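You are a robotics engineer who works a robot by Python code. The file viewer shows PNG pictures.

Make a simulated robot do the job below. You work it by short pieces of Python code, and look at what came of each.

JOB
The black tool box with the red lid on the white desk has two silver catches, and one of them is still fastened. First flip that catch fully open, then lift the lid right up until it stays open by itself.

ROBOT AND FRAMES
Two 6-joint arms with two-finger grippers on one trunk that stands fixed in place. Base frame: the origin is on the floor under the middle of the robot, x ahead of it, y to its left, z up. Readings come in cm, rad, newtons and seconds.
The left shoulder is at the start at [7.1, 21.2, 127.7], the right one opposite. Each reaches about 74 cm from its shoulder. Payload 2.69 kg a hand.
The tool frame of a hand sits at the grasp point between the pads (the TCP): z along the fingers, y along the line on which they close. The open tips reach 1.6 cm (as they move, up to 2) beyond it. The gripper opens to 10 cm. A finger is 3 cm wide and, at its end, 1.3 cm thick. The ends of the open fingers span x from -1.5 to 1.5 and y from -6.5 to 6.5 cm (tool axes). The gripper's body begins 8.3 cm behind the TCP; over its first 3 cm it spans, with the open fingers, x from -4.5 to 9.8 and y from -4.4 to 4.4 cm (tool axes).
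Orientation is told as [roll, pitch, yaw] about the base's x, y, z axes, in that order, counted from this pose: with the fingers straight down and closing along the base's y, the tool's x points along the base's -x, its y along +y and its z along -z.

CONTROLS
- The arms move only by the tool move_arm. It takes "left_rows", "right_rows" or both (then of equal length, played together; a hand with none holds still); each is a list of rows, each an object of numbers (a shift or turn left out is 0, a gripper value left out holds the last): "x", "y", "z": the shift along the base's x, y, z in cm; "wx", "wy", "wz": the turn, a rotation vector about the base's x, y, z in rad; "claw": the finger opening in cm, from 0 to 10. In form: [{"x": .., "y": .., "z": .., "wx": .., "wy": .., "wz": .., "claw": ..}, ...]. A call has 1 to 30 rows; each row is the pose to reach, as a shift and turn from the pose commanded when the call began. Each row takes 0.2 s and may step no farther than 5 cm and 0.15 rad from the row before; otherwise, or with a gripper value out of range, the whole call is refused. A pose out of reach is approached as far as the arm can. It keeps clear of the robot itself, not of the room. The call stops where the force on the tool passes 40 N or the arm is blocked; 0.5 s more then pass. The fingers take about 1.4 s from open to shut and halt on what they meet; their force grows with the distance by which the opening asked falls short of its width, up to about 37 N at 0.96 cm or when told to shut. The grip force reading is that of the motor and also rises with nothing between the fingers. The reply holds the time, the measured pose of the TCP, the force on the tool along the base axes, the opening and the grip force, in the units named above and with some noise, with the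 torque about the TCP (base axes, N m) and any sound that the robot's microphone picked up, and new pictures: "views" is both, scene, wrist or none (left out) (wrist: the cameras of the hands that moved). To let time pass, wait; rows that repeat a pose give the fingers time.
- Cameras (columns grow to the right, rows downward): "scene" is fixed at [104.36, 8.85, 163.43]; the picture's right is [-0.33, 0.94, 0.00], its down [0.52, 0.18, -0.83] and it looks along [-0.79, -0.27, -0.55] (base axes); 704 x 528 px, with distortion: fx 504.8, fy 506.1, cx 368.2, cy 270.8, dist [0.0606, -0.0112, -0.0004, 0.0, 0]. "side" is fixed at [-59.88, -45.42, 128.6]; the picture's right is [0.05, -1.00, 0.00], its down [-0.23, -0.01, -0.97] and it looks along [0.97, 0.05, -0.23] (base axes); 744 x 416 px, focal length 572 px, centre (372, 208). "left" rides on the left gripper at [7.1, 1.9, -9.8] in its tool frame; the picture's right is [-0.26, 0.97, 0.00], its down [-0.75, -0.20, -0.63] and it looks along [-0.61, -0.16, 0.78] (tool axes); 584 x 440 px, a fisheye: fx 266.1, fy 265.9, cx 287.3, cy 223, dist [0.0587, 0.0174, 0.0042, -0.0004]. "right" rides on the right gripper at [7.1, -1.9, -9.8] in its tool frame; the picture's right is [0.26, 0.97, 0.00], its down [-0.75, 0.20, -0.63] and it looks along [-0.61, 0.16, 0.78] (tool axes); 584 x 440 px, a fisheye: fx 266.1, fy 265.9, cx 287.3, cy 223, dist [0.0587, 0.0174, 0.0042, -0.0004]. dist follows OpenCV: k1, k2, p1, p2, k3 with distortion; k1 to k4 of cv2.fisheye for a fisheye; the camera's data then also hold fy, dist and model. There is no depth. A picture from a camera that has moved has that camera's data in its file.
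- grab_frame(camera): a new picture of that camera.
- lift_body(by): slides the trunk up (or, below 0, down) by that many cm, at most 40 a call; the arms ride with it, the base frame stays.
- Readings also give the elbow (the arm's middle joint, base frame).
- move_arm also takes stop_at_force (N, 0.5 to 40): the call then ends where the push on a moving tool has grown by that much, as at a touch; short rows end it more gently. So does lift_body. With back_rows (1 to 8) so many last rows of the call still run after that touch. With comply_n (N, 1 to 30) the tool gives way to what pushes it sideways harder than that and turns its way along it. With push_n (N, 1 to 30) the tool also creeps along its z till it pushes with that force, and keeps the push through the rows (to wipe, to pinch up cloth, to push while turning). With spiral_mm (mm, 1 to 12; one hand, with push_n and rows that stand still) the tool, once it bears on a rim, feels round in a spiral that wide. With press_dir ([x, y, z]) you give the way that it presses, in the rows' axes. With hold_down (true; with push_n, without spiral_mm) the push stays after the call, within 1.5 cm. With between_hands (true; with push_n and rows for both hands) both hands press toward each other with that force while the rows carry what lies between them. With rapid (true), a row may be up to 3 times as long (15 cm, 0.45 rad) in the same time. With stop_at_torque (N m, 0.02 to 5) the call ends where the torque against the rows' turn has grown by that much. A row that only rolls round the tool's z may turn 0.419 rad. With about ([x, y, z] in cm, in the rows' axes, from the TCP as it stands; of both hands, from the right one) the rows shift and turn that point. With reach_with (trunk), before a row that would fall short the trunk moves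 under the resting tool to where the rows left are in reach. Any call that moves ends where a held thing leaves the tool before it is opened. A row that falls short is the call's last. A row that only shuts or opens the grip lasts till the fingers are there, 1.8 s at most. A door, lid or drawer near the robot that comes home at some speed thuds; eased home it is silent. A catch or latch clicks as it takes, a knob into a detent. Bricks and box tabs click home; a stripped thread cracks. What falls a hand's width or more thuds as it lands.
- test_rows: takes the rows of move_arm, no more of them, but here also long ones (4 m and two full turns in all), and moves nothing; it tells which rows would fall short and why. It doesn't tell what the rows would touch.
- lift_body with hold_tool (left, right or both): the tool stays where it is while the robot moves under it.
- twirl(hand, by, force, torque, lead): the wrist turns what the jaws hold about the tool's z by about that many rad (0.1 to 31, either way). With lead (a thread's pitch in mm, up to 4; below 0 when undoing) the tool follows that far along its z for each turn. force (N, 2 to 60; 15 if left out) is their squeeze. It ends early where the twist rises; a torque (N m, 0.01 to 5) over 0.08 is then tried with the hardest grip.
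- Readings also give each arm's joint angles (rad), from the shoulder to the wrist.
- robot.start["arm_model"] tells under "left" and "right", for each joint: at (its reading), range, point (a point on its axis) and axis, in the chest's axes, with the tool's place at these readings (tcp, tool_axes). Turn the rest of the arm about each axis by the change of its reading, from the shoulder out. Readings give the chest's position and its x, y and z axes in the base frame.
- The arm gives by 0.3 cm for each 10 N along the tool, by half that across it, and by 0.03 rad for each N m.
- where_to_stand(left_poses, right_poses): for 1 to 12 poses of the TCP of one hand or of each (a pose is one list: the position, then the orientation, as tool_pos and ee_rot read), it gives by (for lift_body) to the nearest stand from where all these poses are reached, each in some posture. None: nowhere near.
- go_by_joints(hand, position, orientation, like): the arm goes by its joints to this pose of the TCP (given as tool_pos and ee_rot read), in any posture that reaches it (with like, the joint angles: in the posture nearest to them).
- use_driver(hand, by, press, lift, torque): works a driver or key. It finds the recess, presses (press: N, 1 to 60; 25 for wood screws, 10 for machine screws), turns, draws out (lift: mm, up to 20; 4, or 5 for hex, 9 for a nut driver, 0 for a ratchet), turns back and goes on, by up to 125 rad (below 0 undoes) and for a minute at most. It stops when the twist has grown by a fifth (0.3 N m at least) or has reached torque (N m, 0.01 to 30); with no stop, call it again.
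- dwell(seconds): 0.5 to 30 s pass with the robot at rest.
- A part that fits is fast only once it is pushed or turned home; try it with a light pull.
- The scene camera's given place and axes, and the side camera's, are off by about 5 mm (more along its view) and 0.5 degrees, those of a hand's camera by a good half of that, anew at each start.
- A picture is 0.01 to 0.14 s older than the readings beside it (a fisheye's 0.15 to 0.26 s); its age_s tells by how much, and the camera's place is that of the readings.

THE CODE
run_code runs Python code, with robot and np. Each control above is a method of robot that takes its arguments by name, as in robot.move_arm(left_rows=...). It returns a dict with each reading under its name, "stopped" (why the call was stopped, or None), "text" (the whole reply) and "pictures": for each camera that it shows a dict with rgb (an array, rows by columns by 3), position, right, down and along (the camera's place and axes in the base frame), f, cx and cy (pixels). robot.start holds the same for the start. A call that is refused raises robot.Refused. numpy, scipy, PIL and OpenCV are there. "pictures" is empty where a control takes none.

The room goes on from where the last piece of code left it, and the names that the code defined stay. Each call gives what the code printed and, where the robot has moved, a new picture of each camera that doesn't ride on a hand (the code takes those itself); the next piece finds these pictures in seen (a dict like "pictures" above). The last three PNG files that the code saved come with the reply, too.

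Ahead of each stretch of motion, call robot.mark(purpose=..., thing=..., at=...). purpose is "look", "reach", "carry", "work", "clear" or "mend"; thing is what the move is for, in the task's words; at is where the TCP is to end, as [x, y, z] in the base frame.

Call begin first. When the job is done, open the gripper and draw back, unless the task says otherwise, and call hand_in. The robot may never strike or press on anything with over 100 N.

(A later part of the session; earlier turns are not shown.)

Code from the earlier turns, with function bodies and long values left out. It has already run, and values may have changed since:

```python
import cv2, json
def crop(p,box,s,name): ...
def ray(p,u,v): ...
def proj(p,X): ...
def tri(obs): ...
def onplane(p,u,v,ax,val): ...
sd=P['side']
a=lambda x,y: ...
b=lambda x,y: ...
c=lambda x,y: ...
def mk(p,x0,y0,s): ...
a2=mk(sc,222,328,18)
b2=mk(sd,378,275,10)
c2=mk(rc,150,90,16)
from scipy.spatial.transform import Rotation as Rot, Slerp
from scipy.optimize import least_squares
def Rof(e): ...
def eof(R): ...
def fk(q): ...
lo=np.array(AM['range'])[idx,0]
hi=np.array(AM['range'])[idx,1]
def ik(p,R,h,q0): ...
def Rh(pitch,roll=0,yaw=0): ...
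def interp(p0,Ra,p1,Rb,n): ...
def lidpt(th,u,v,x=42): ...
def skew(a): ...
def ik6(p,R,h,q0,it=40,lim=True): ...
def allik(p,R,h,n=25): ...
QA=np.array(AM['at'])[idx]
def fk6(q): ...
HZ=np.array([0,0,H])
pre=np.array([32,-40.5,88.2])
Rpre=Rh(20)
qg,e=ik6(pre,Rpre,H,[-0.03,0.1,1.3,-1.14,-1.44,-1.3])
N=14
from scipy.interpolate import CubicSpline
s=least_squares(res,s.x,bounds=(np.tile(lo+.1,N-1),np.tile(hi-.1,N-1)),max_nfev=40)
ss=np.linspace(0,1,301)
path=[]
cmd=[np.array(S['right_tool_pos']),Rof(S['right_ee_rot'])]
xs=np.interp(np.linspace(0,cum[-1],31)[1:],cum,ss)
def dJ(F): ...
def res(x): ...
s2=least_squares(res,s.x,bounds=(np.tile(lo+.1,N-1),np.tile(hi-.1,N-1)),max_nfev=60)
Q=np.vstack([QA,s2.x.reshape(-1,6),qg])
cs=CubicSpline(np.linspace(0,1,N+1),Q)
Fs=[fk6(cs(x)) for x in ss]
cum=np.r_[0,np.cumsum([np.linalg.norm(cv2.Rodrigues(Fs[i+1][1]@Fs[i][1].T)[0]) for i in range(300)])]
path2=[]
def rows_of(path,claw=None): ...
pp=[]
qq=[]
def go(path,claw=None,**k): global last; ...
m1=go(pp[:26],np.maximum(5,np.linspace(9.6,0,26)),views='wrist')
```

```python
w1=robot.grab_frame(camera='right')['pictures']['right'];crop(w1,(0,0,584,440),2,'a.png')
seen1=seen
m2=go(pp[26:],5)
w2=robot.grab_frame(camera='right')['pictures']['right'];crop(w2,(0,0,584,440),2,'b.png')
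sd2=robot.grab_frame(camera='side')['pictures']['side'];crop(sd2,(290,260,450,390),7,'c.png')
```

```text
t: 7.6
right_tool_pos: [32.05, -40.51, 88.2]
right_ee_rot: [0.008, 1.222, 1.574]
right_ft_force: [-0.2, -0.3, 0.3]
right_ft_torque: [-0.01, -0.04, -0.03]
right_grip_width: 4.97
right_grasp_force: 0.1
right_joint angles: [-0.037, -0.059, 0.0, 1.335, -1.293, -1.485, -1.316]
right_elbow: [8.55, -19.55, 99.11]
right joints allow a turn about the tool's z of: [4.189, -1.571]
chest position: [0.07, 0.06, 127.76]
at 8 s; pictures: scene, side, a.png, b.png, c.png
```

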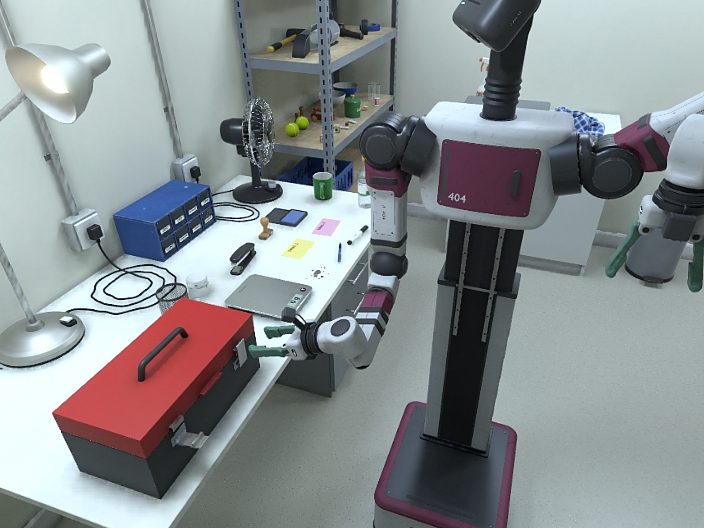

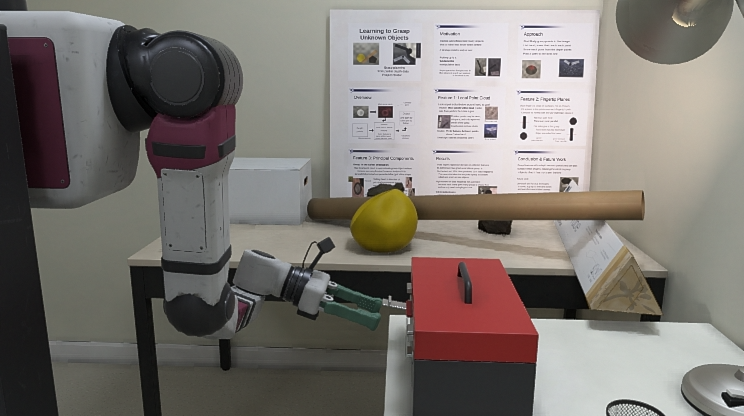

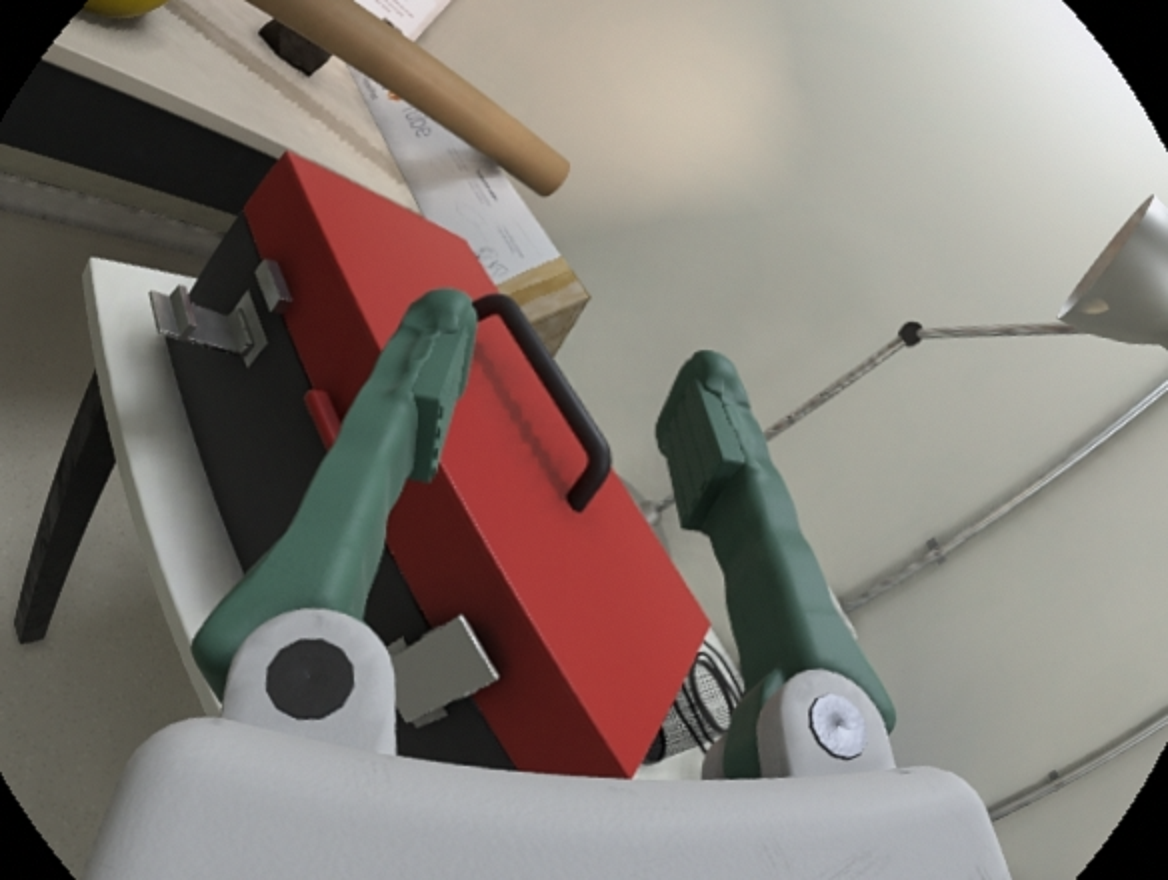

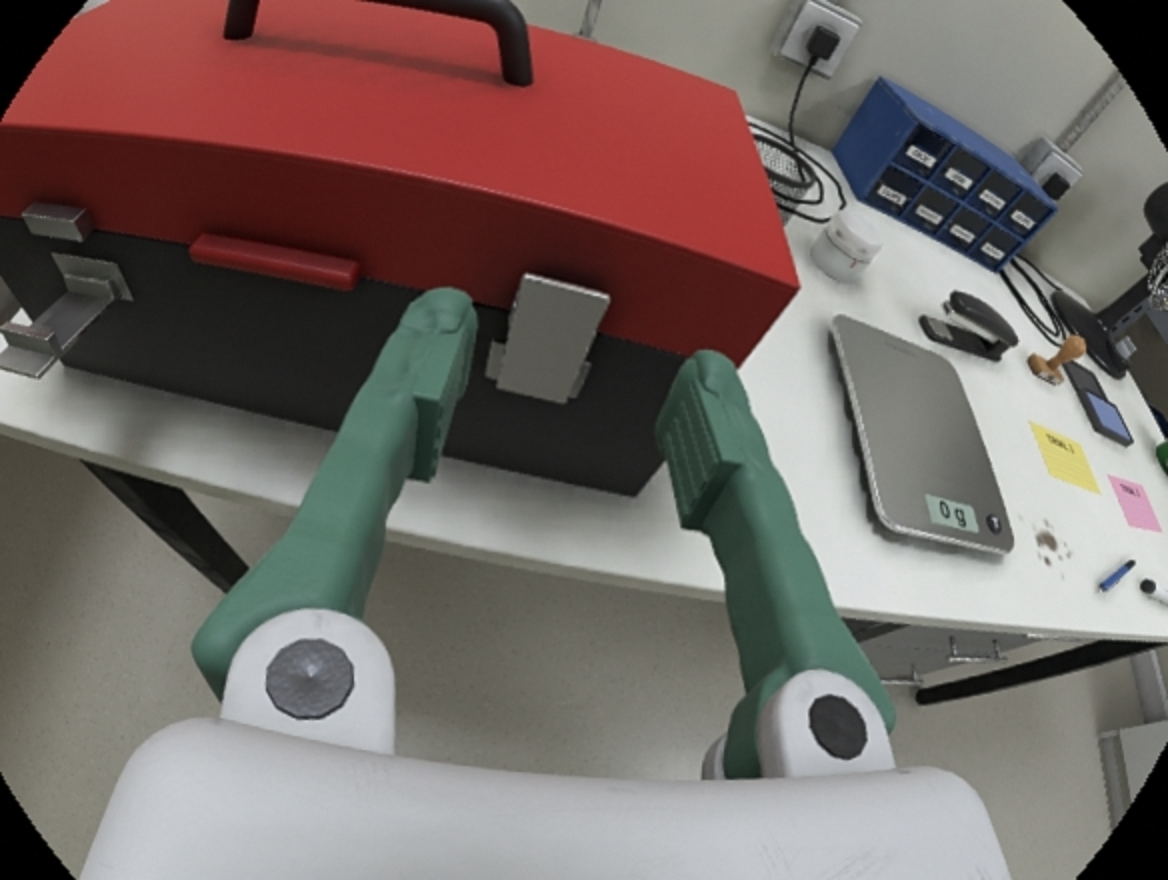

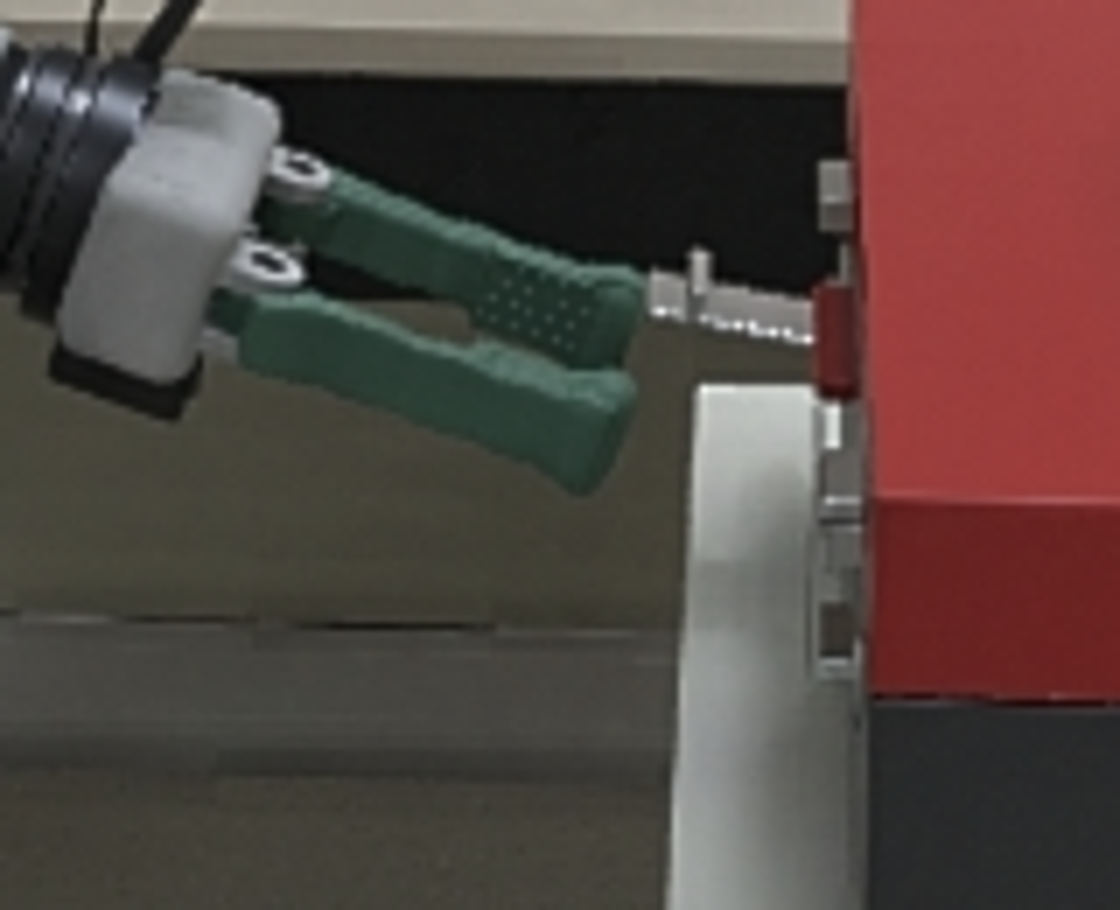

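```python
A1=mk(w1,0,0,2);A2=mk(w2,0,0,2);B=mk(sd2,290,260,7)
print('top far',tri([A1(459,617),A2(523,277)]),tri([A1(459,617),A2(523,277),c2(305,660)]))
print('top near',tri([A1(496,679),A2(609,297)]),tri([A1(496,679),A2(609,297),c2(325,432)]))
print('bot near',tri([A1(407,723),A2(565,403)]))
print('lid corner',tri([A1(631,779),A2(799,288)]),tri([A1(631,779),A2(799,288),c(325,170)]))
print('lid back corner',tri([A1(711,624),A2(736,91),c(149,153)]))
print('foot',tri([A1(577,503),A2(517,80),c(234,275)]))
print('lip far',tri([A1(306,396),A2(190,251)]))
print('open tip near',tri([A1(160,334),A2(38,377)]))
pt=np.array(m2['right_tool_pos']);Rt=Rof(m2['right_ee_rot'])
for q in [(636,395),(620,445),(598,488),(580,496),(615,370)]:
    X=onplane(*B(*q),0,28.9);print(X.round(2),((X-pt)@Rt).round(2))
print('wall',onplane(*B(872,500),0,24),onplane(*B(872,700),0,24),'plate',onplane(*B(815,672),0,30.5),onplane(*B(820,445),0,30.5))
crop(w2,(0,80,200,200),6,'a.png');crop(w1,(60,115,180,225),9,'b.png');crop(w2,(220,120,330,220),9,'c.png')
```

```text
top far (array([ 34.04, -45.2 ,  87.77]), [0.27, 0.27]) (array([ 34.16, -48.11,  85.26]), [0.33, 0.26, 0.14])
top near (array([ 31.25, -46.28,  86.82]), [0.29, 0.29]) (array([ 30.99, -47.98,  85.37]), [0.33, 0.28, 0.07])
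bot near (array([ 30.5 , -50.4 ,  75.32]), [0.23, 0.23])
lid corner (array([ 24.41, -48.55,  87.94]), [0.2, 0.2]) (array([ 24.11, -49.13,  87.56]), [0.22, 0.18, 0.05])
lid back corner (array([ 24.23, -68.87,  87.62]), [0.29, 0.26, 0.36])
foot (array([ 36.65, -59.3 ,  87.78]), [0.19, 0.17, 0.02])
lip far (array([ 47.9 , -48.11,  83.1 ]), [0.46, 0.46])
open tip near (array([ 56.71, -43.92,  77.61]), [0.35, 0.35])
[ 28.9  -42.35  88.98] [1.36 3.14 1.48]
[ 28.9  -41.98  87.68] [0.01 3.14 1.57]
[ 28.9  -41.45  86.56] [-1.23  3.14  1.46]
[ 28.9  -41.02  86.34] [-1.58  3.14  1.13]
[ 28.9  -41.85  89.61] [1.78 3.15 0.79]
wall [ 24.         -47.87875149  88.73020935] [ 24.         -47.96292111  83.76581515] plate [ 30.5        -46.74419828  81.0112045 ] [ 30.5        -46.78289636  87.05909093]
at 8 s; pictures: a.png, b.png, c.png
```

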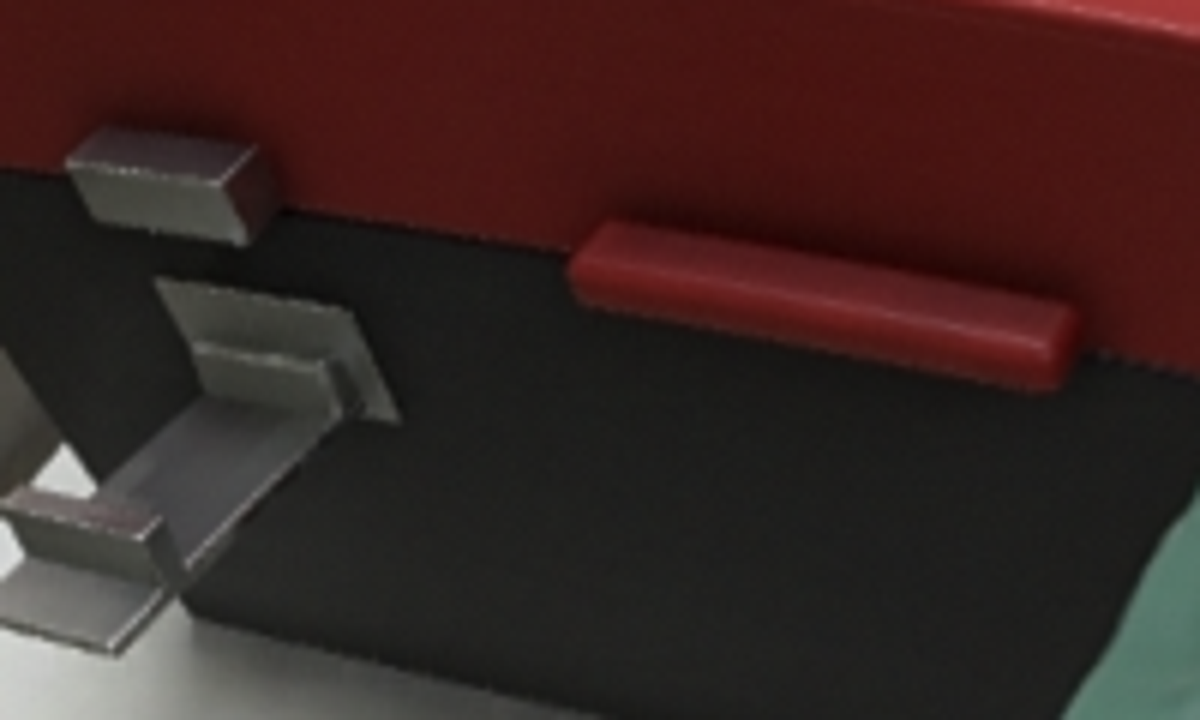

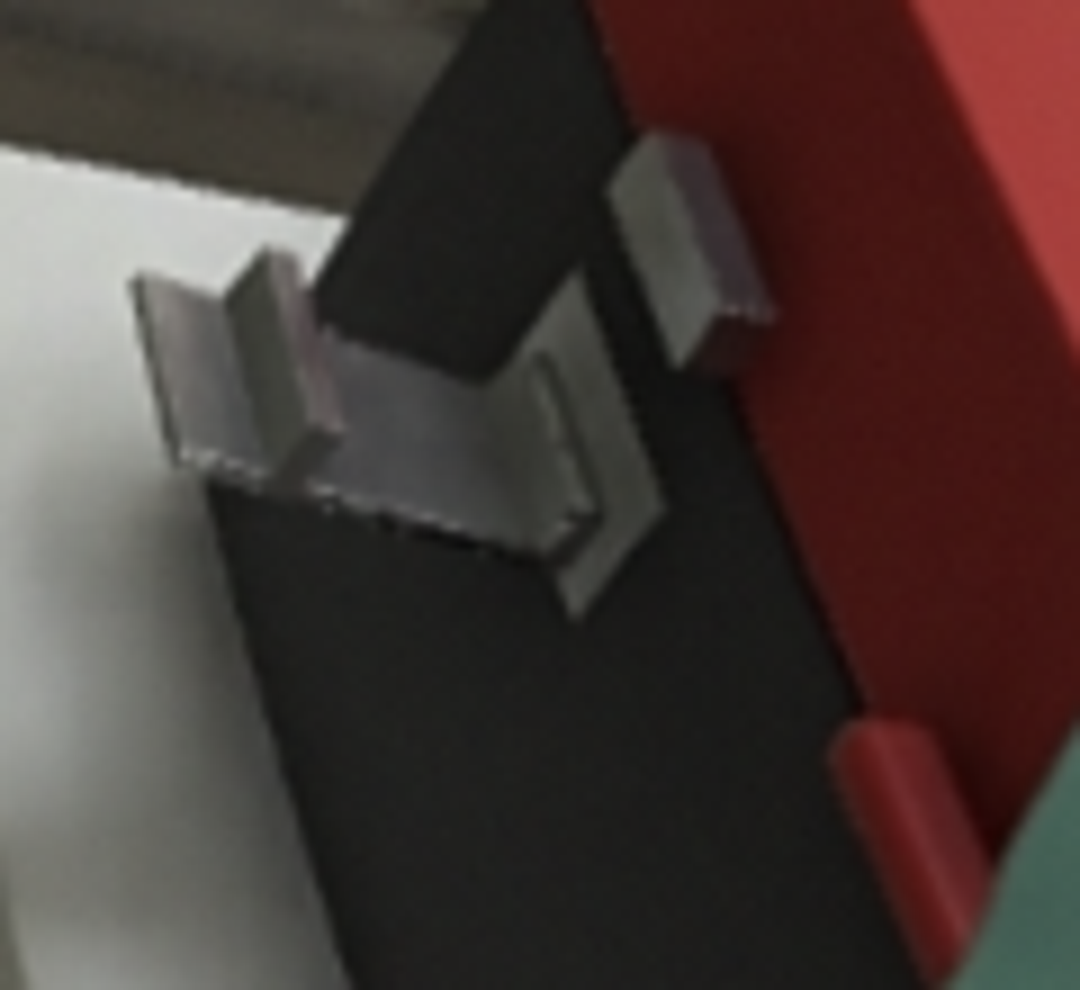

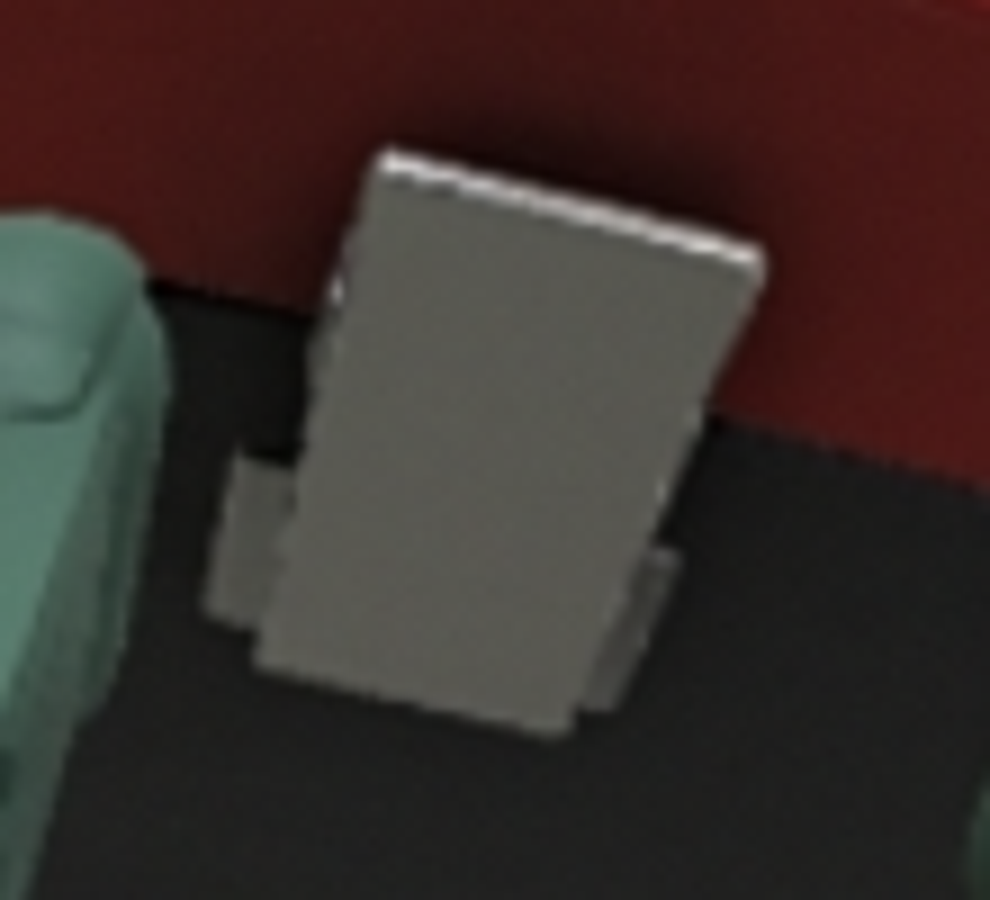

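```python
C2=mk(w2,220,120,9);D2=mk(w2,0,80,6);D1=mk(w1,60,115,9)
def adj(p,d):
    R=np.array([p['right'],p['down'],p['along']]).T
    Rn=R@Rot.from_rotvec(d[3:]).as_matrix();o=dict(p);o['position']=np.array(p['position'])+R@d[:3];o['right'],o['down'],o['along']=Rn.T;return o
def cid(p): return 0 if p.get('model')=='radial' else 2 if p.get('model')=='fisheye' else 1
names=dict(x0=24,x1=62,yf=-48.3,yb=-67.7,zt=88.8,zs=83.9,zb=72.3,c0=30.5,c1=33.5,yc=-47,zc1=86.8,zc0=80.8,hx0=36,hx1=50,ty=-42,tz=81,px=1.5,py=3,pz=-7.5,qx=1.1,qy=2.5,qz=-2,yaw=0)
def model(v):
    g=type('g',(),dict(zip(names,v)));ym=(g.yf+g.yb)/2;xm=g.x0+g.x1
    L=[([g.x0,g.yf,g.zt],[a(888,133),b(272,455),c(325,170),A1(631,779),A2(799,288)]),
    ([g.x0,g.yb,g.zt],[a(611,70),b(892,470),c(149,153),A1(711,624),A2(736,91)]),
    ([g.x1,g.yf,g.zt],[a(440,643),b(260,87),A1(288,151)]),
    ([g.x1,g.yb,g.zt],[a(90,531),b(697,95),c(194,443),A1(464,239)]),
    ([g.x0,g.yf,g.zs],[a(896,200),b(272,597),c(341,164)]),
    ([g.x1,g.yf,g.zs],[a(467,714),A1(244,210)]),([g.x0,g.yb,g.zs],[b(882,616)]),
    ([g.x0,g.yf,g.zb],[a(921,347),c(377,153),A2(636,496)]),([g.x1,g.yf,g.zb],[a(522,876),D2(190,618)]),
    ([g.c1,g.yc,g.zc1],[a2(265,345),c2(305,660),A1(459,617),C2(375,170)]),
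    ([g.c0,g.yc,g.zc1],[a2(398,190),c2(325,432),A1(496,679),C2(768,270),b2(292,490)]),
    ([g.c1,g.yc,g.zc0],[a2(333,705),c2(466,508),C2(250,665)]),
    ([g.c0,g.yc,g.zc0],[a2(456,545),c2(484,303),b2(278,820),A1(407,723),C2(568,742)]),
    ([xm-g.c1,g.ty,g.tz],[b2(45,300),D2(118,652),D1(178,460),a2(850,565)]),
    ([g.hx0,ym,g.zt],[a(620,225),b(542,315),c(234,275),A1(577,503),A2(517,80)]),
    ([g.hx1,ym,g.zt],[a(445,400),b(502,180),c(241,386),A2(238,36)])]
    Rz=Rot.from_euler('z',g.yaw).as_matrix();o=np.array([32,-48,0]);L=[(Rz@(np.array(X)-o)+o,ob) for X,ob in L]
    T=lambda x,y,z:pt+Rt@[x,y,z]
    L+=[(T(g.px,-g.py,g.pz),[A2(310,679)]),(T(g.px,g.py,g.pz),[A2(837,726),B(268,262)]),(T(g.px,-g.py,g.pz),[B(300,163)]),
        (T(g.qx,-g.qy,g.qz),[A2(440,400)]),(T(g.qx,g.qy,g.qz),[A2(722,462)]),(T(-g.qx,-g.qy,g.qz),[A2(428,481)]),(T(-g.qx,g.qy,g.qz),[A2(683,528)]),
        (T(0,3.1,2.0),[B(620,443)])]
    return L
nn=len(names);sig=np.r_[[.4,.4,.6]+[.007]*3,[.4,.4,.6]+[.007]*3,[.25,.25,.3]+[.004]*3]
def rs(v):
    d=v[nn:].reshape(3,6);o=list(v[nn:]/sig)
    for X,ob in model(v[:nn]):
        for p,u,w in ob: o+=list((proj(adj(p,d[cid(p)]),X)[0]-[u,w])/(1. if cid(p)==2 else .6))
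    return np.array(o)
f=least_squares(rs,np.r_[list(names.values()),np.zeros(18)],loss='soft_l1')
G=dict(zip(names,f.x[:nn].round(3).tolist()));DC=f.x[nn:].reshape(3,6);print(G,DC.round(3),np.sqrt(np.mean(f.fun**2)),np.abs(f.fun).max())
fix=lambda p:adj(p,DC[cid(p)])
for n,q in dict(lipfar=D2(572,268),lipnear=D2(1060,350),lipnearbot=D2(1055,390)).items(): print(n,onplane(fix(q[0]),q[1],q[2],1,G['yf']+1.15))
print(onplane(fix(sd),*B(815,385)[1:],0,40),onplane(fix(sd),*B(835,398)[1:],0,40))
```

```text
{'x0': 24.261, 'x1': 62.146, 'yf': -48.312, 'yb': -67.703, 'zt': 88.308, 'zs': 83.344, 'zb': 71.026, 'c0': 30.81, 'c1': 33.826, 'yc': -46.869, 'zc1': 86.338, 'zc0': 80.201, 'hx0': 36.325, 'hx1': 50.206, 'ty': -42.023, 'tz': 80.946, 'px': 1.237, 'py': 3.268, 'pz': -7.604, 'qx': 1.029, 'qy': 2.848, 'qz': -1.922, 'yaw': -0.006} [[-0.127  0.21  -0.095 -0.002  0.    -0.001]
 [ 0.062  0.366 -0.374  0.001  0.002  0.001]
 [-0.068  0.372  0.086  0.008  0.017 -0.004]] 13.006186280786931 125.80543538472322
lipfar [ 46.44500478 -47.162       84.38541788]
lipnear [ 39.74340356 -47.162       84.48157004]
lipnearbot [ 39.84697697 -47.162       83.795432  ]
[ 40.         -47.06991814  84.13171731] [ 40.         -47.61211989  83.76723147]
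at 8 s; pictures: none, as the robot has not moved
```

```python
f=least_squares(rs,f.x,loss='cauchy',f_scale=2)
G=dict(zip(names,f.x[:nn].round(3).tolist()));DC=f.x[nn:].reshape(3,6);print(G,DC.round(3))
for X,ob in model(f.x[:nn]):
    print(np.round(X,1),[(cid(p),(proj(fix(p),X)[0]-[u,w]).round(1).tolist()) for p,u,w in ob])
for n,q in dict(lipfar=D2(572,268),lipnear=D2(1060,350),lipnearbot=D2(1055,390)).items(): print(n,onplane(fix(q[0]),q[1],q[2],1,G['yf']+1.15))
print(onplane(fix(sd),*B(815,385)[1:],0,40),onplane(fix(sd),*B(835,398)[1:],0,40))
```

```text
{'x0': 24.324, 'x1': 62.24, 'yf': -48.306, 'yb': -67.717, 'zt': 88.295, 'zs': 83.334, 'zb': 71.018, 'c0': 30.82, 'c1': 33.804, 'yc': -46.882, 'zc1': 86.328, 'zc0': 80.19, 'hx0': 36.347, 'hx1': 50.255, 'ty': -42.127, 'tz': 80.716, 'px': 1.24, 'py': 3.262, 'pz': -7.579, 'qx': 1.028, 'qy': 2.844, 'qz': -1.902, 'yaw': -0.008} [[-0.109  0.112 -0.283 -0.002  0.001 -0.001]
 [-0.054  0.344 -0.27   0.001  0.003  0.   ]
 [-0.063  0.356  0.116  0.008  0.016 -0.004]]
[ 24.3 -48.2  88.3] [(0, [-0.1, 0.4]), (1, [0.7, 0.1]), (2, [-0.2, 1.4]), (2, [1.0, -0.6]), (2, [0.8, -0.0])]
[ 24.2 -67.7  88.3] [(0, [-0.3, -0.2]), (1, [-0.1, 0.1]), (2, [0.4, -2.5]), (2, [0.3, -0.0]), (2, [-0.9, -1.1])]
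[ 62.2 -48.5  88.3] [(0, [-0.3, -0.0]), (1, [0.0, -0.3]), (2, [-0.6, 0.8])]
[ 62.1 -67.9  88.3] [(0, [-0.0, 0.0]), (1, [0.1, -0.4]), (2, [-2.9, -1.0]), (2, [0.5, 0.8])]
[ 24.3 -48.2  83.3] [(0, [0.5, -0.3]), (1, [0.1, 0.1]), (2, [1.5, -0.2])]
[ 62.2 -48.5  83.3] [(0, [-0.5, 0.1]), (2, [-0.1, 0.9])]
[ 24.2 -67.7  83.3] [(1, [-0.2, -0.4])]
[ 24.3 -48.2  71. ] [(0, [0.1, 0.0]), (2, [2.3, -3.2]), (2, [-1.0, -0.6])]
[ 62.2 -48.5  71. ] [(0, [0.4, -0.1]), (2, [-1.9, 0.2])]
[ 33.8 -46.9  86.3] [(0, [-0.0, -0.2]), (2, [0.4, -0.0]), (2, [0.9, -0.6]), (2, [-0.1, 0.2])]
[ 30.8 -46.9  86.3] [(0, [-0.3, 0.0]), (2, [0.1, 0.6]), (2, [1.2, 0.1]), (2, [-0.1, 0.5]), (1, [-1.3, 1.0])]
[ 33.8 -46.9  80.2] [(0, [-0.1, -0.1]), (2, [0.2, 0.4]), (2, [0.2, 0.1])]
[ 30.8 -46.9  80.2] [(0, [-0.1, 0.2]), (2, [0.3, 0.6]), (1, [-0.4, 0.7]), (2, [0.8, -0.4]), (2, [-0.5, -0.5])]
[ 52.8 -42.3  80.7] [(1, [0.3, -0.3]), (2, [-1.4, 1.0]), (2, [1.7, 1.9]), (0, [-60.1, 76.6])]
[ 36.3 -58.   88.3] [(0, [0.4, 0.2]), (1, [-0.3, 0.1]), (2, [-0.0, -1.0]), (2, [-1.7, 0.8]), (2, [-0.6, 0.1])]
[ 50.2 -58.2  88.3] [(0, [0.5, -0.0]), (1, [0.3, 0.3]), (2, [0.4, -2.2]), (2, [-2.5, -1.1])]
[ 35.4 -33.8  91.9] [(2, [0.1, -1.3])]
[ 28.8 -33.8  92. ] [(2, [-0.1, 2.0]), (1, [-0.2, -0.2])]
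[ 35.4 -33.8  91.9] [(1, [-0.1, 0.1])]
[ 34.9 -39.1  89.8] [(2, [-0.1, -0.1])]
[ 29.2 -39.1  89.8] [(2, [0.0, 0.2])]
[ 34.9 -38.4  87.9] [(2, [0.3, -0.6])]
[ 29.2 -38.4  87.9] [(2, [-0.2, 0.7])]
[ 28.9 -42.4  87.5] [(1, [0.8, -0.6])]
lipfar [ 46.41853919 -47.156       84.39933223]
lipnear [ 39.73098026 -47.156       84.4925641 ]
lipnearbot [ 39.83476101 -47.156       83.80767767]
[ 40.         -47.09950327  84.12840783] [ 40.         -47.64155089  83.7642651 ]
at 8 s; pictures: none, as the robot has not moved
```

```python
gp=np.array([32.27,-45.8,85.85])
robot.mark(purpose='reach',thing='fastened catch',at=list(gp))
go(interp(cmd[0],cmd[1],gp,Rh(20),4),4.4,stop_at_force=5)
def look(box=(340,270,450,390),s=8):
    global w,sdn,scn
    w=robot.grab_frame(camera='right')['pictures']['right'];crop(w,(0,0,584,440),2,'a.png')
    sdn=robot.grab_frame(camera='side')['pictures']['side'];crop(sdn,box,s,'b.png')
    scn=robot.grab_frame(camera='scene')['pictures']['scene']
look()
```

```text
t: 10.4
right_tool_pos: [32.24, -45.9, 85.85]
right_ee_rot: [0.004, 1.224, 1.573]
right_ft_force: [0.3, 0.6, -1.2]
right_ft_torque: [0.01, 0.0, 0.01]
right_grip_width: 4.38
right_grasp_force: 0.0
right_joint angles: [-0.007, 0.086, 0.0, 1.199, -1.164, -1.417, -1.225]
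right_elbow: [9.39, -23.58, 99.24]
right joints allow a turn about the tool's z of: [4.189, -1.745]
chest position: [0.0, 0.09, 127.79]
at 10 s; pictures: scene, side, a.png, b.png
```

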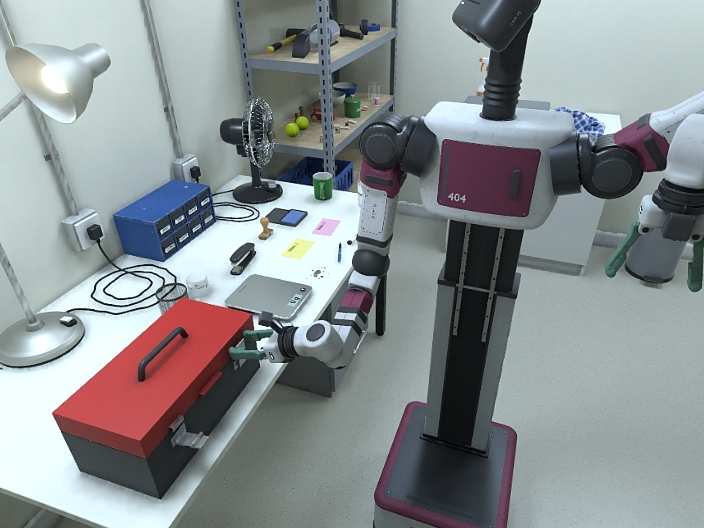

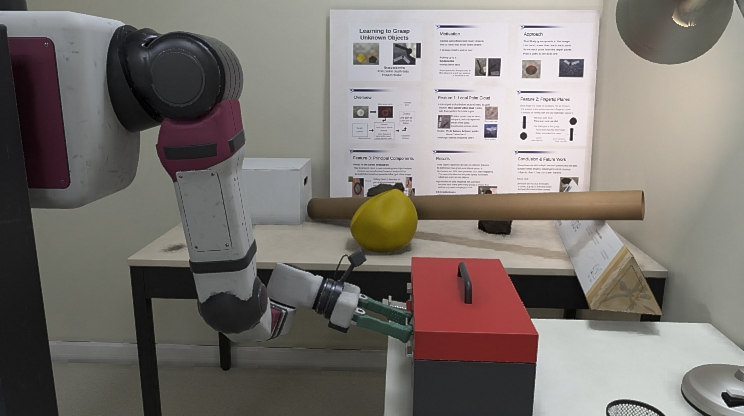

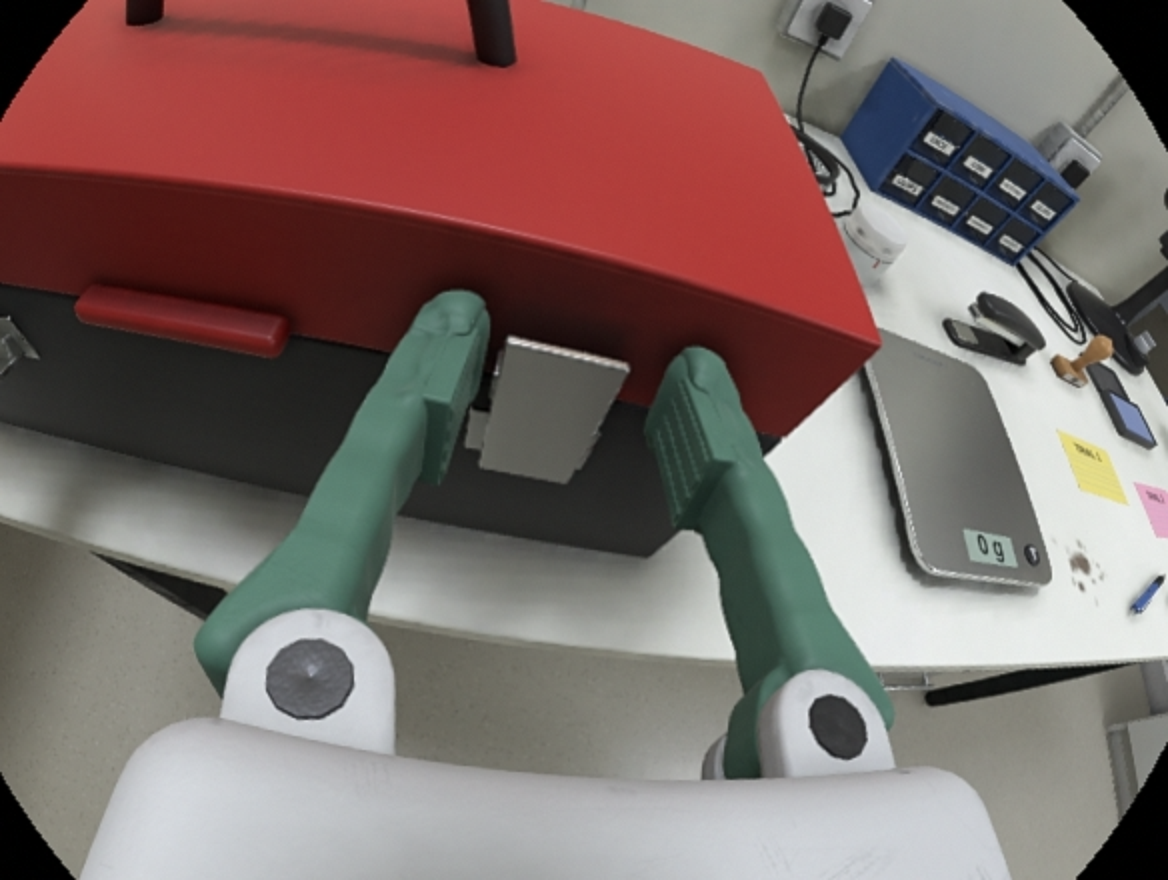

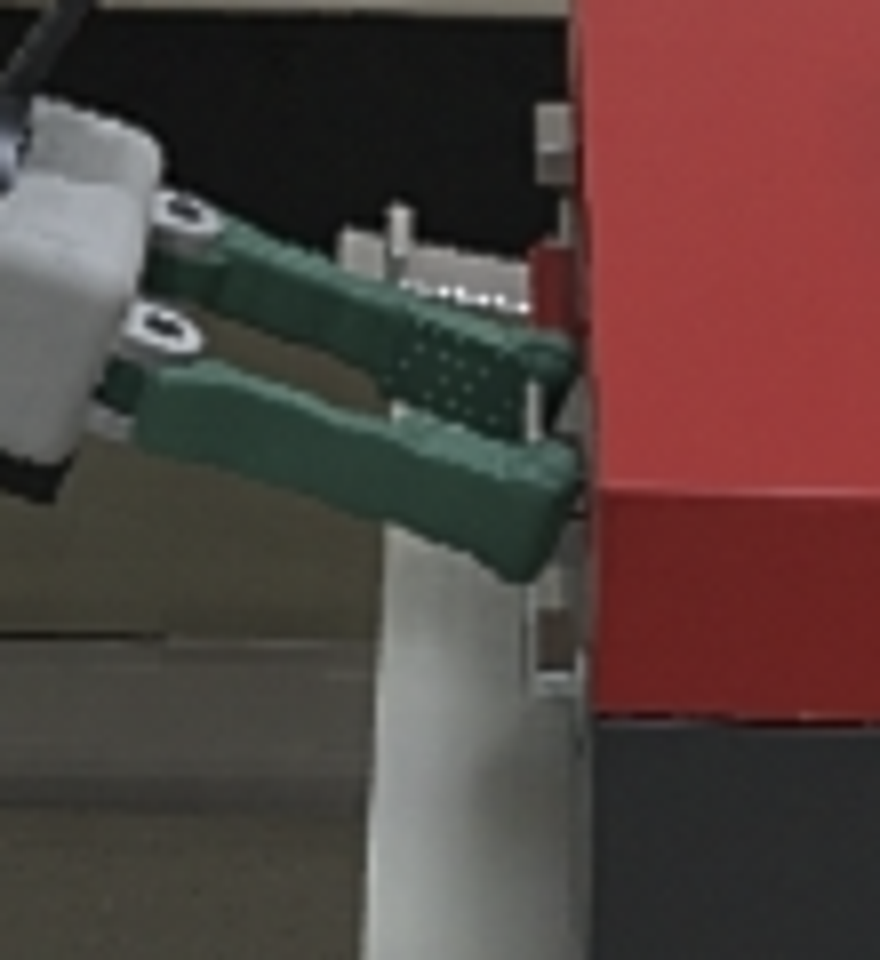

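```python
hc=np.array([32.27,-48.05,80.4]);pin=np.array([32.27,-47.05,85.5]);off=gp-pin
def carc(deg): return hc+Rot.from_euler('x',-deg,degrees=True).apply(pin-hc)+off
robot.mark(purpose='work',thing='fastened catch',at=list(carc(78)))
g=go([(gp,Rh(20))],2.0)
if 2.3<g['right_grip_width']<3.4:
    go([(carc(d),Rh(20)) for d in (5,12,20,28,36,44)],stop_at_force=16)
look()
```

```text
t: 11.3
right_tool_pos: [32.4, -45.87, 85.77]
right_ee_rot: [0.001, 1.223, 1.57]
right_ft_force: [1.9, 0.6, 0.5]
right_mean force: [1.43, -0.11, 0.07]
right_ft_torque: [-0.02, 0.03, -0.08]
right_grip_width: 2.98
right_grasp_force: 34.5
right_joint angles: [-0.005, 0.087, 0.0, 1.197, -1.162, -1.415, -1.223]
right_elbow: [9.98, -23.68, 99.12]
right joints allow a turn about the tool's z of: [4.189, -1.745]
chest position: [0.07, 0.05, 127.66]
t: 13.4
right_tool_pos: [32.28, -42.55, 83.84]
right_ee_rot: [0.003, 1.227, 1.57]
right_ft_force: [0.7, -0.7, 1.9]
right_ft_torque: [-0.13, 0.0, 0.01]
right_grip_width: 2.98
right_grasp_force: 33.8
right_joint angles: [0.016, 0.01, 0.0, 1.086, -1.25, -1.421, -1.126]
right_elbow: [10.18, -21.46, 99.17]
right joints allow a turn about the tool's z of: [4.014, -1.745]
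chest position: [0.0, -0.03, 127.7]
at 13 s; pictures: scene, side, a.png, b.png
```

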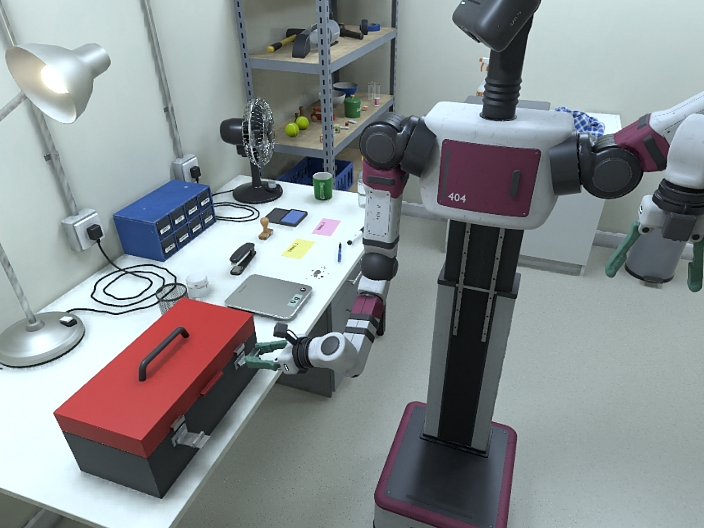

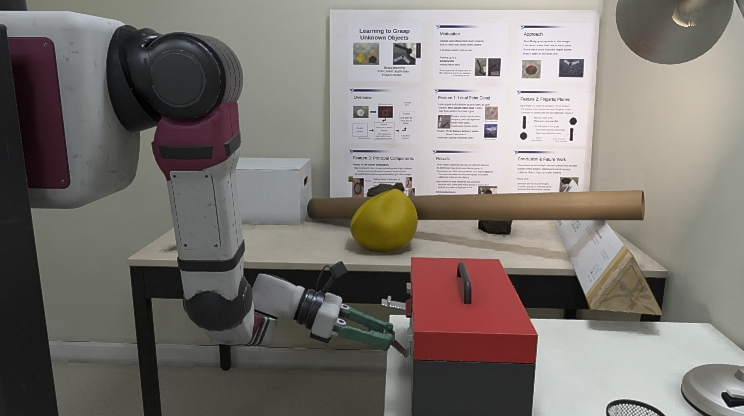

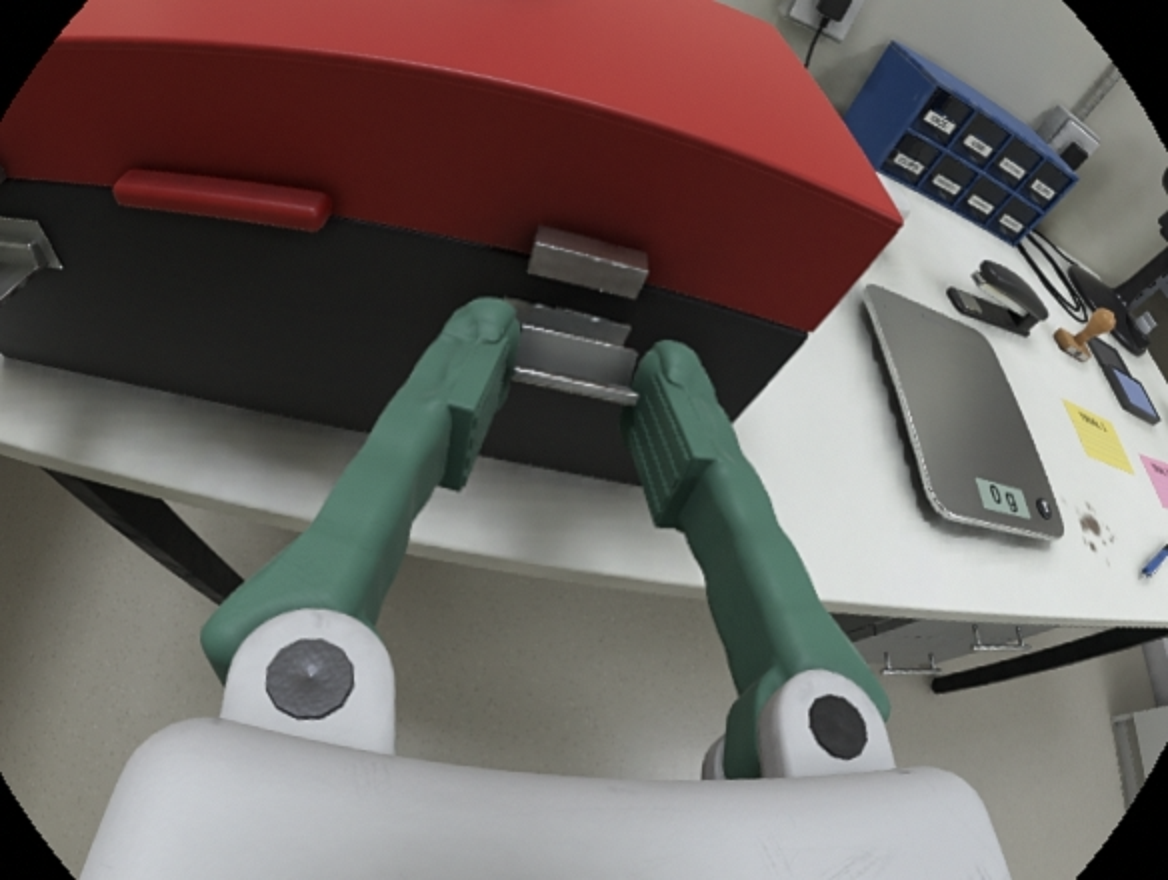

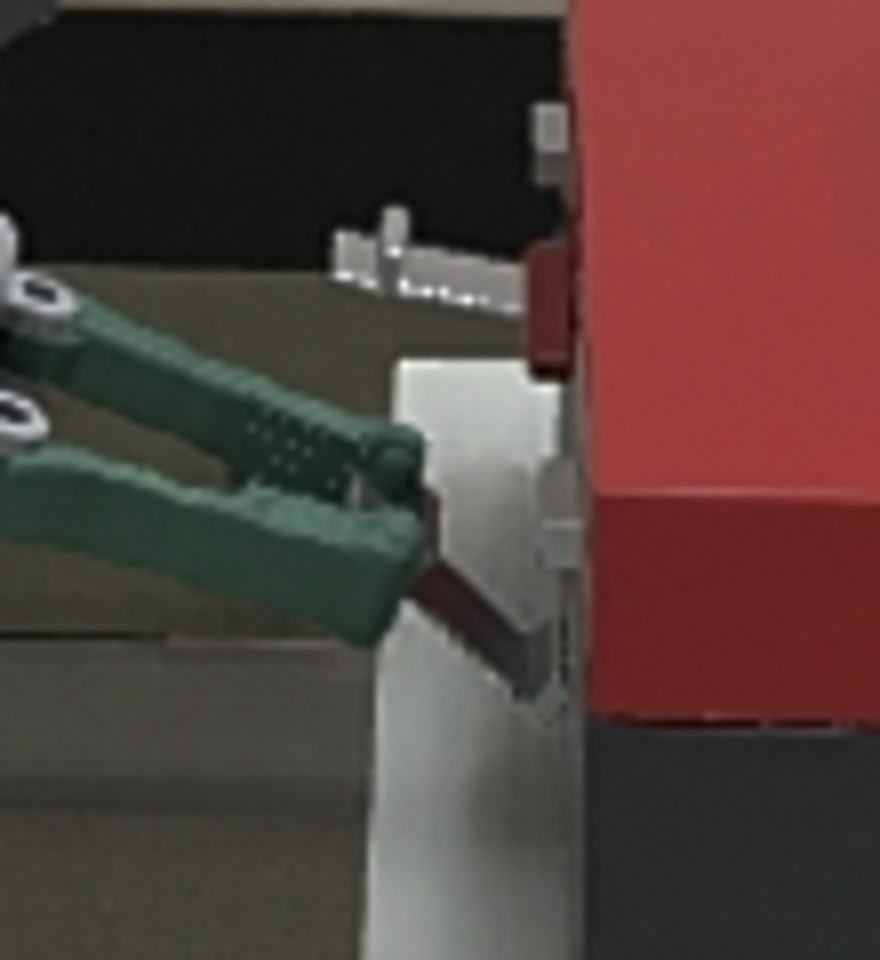

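```python
go([(carc(d),Rh(20)) for d in (52,60,67,73,77,80,83,86,89,92)],stop_at_force=5)
look((340,280,450,400))
```

```text
t: 15.6
right_tool_pos: [32.28, -41.66, 80.96]
right_ee_rot: [0.002, 1.233, 1.573]
right_ft_force: [0.4, -1.5, 1.2]
right_ft_torque: [-0.01, 0.0, 0.08]
right_grip_width: 2.98
right_grasp_force: 34.0
right_joint angles: [0.065, -0.002, 0.0, 0.89, -1.281, -1.395, -0.976]
right_elbow: [11.77, -21.14, 99.39]
right joints allow a turn about the tool's z of: [3.84, -1.92]
chest position: [-0.02, -0.01, 127.7]
stopped in row 7 (right hand): the force on the tool changed by as much as was asked; the commanded pose now lies on the row's line, as far along as the tool got
at 16 s; pictures: scene, side, a.png, b.png
```

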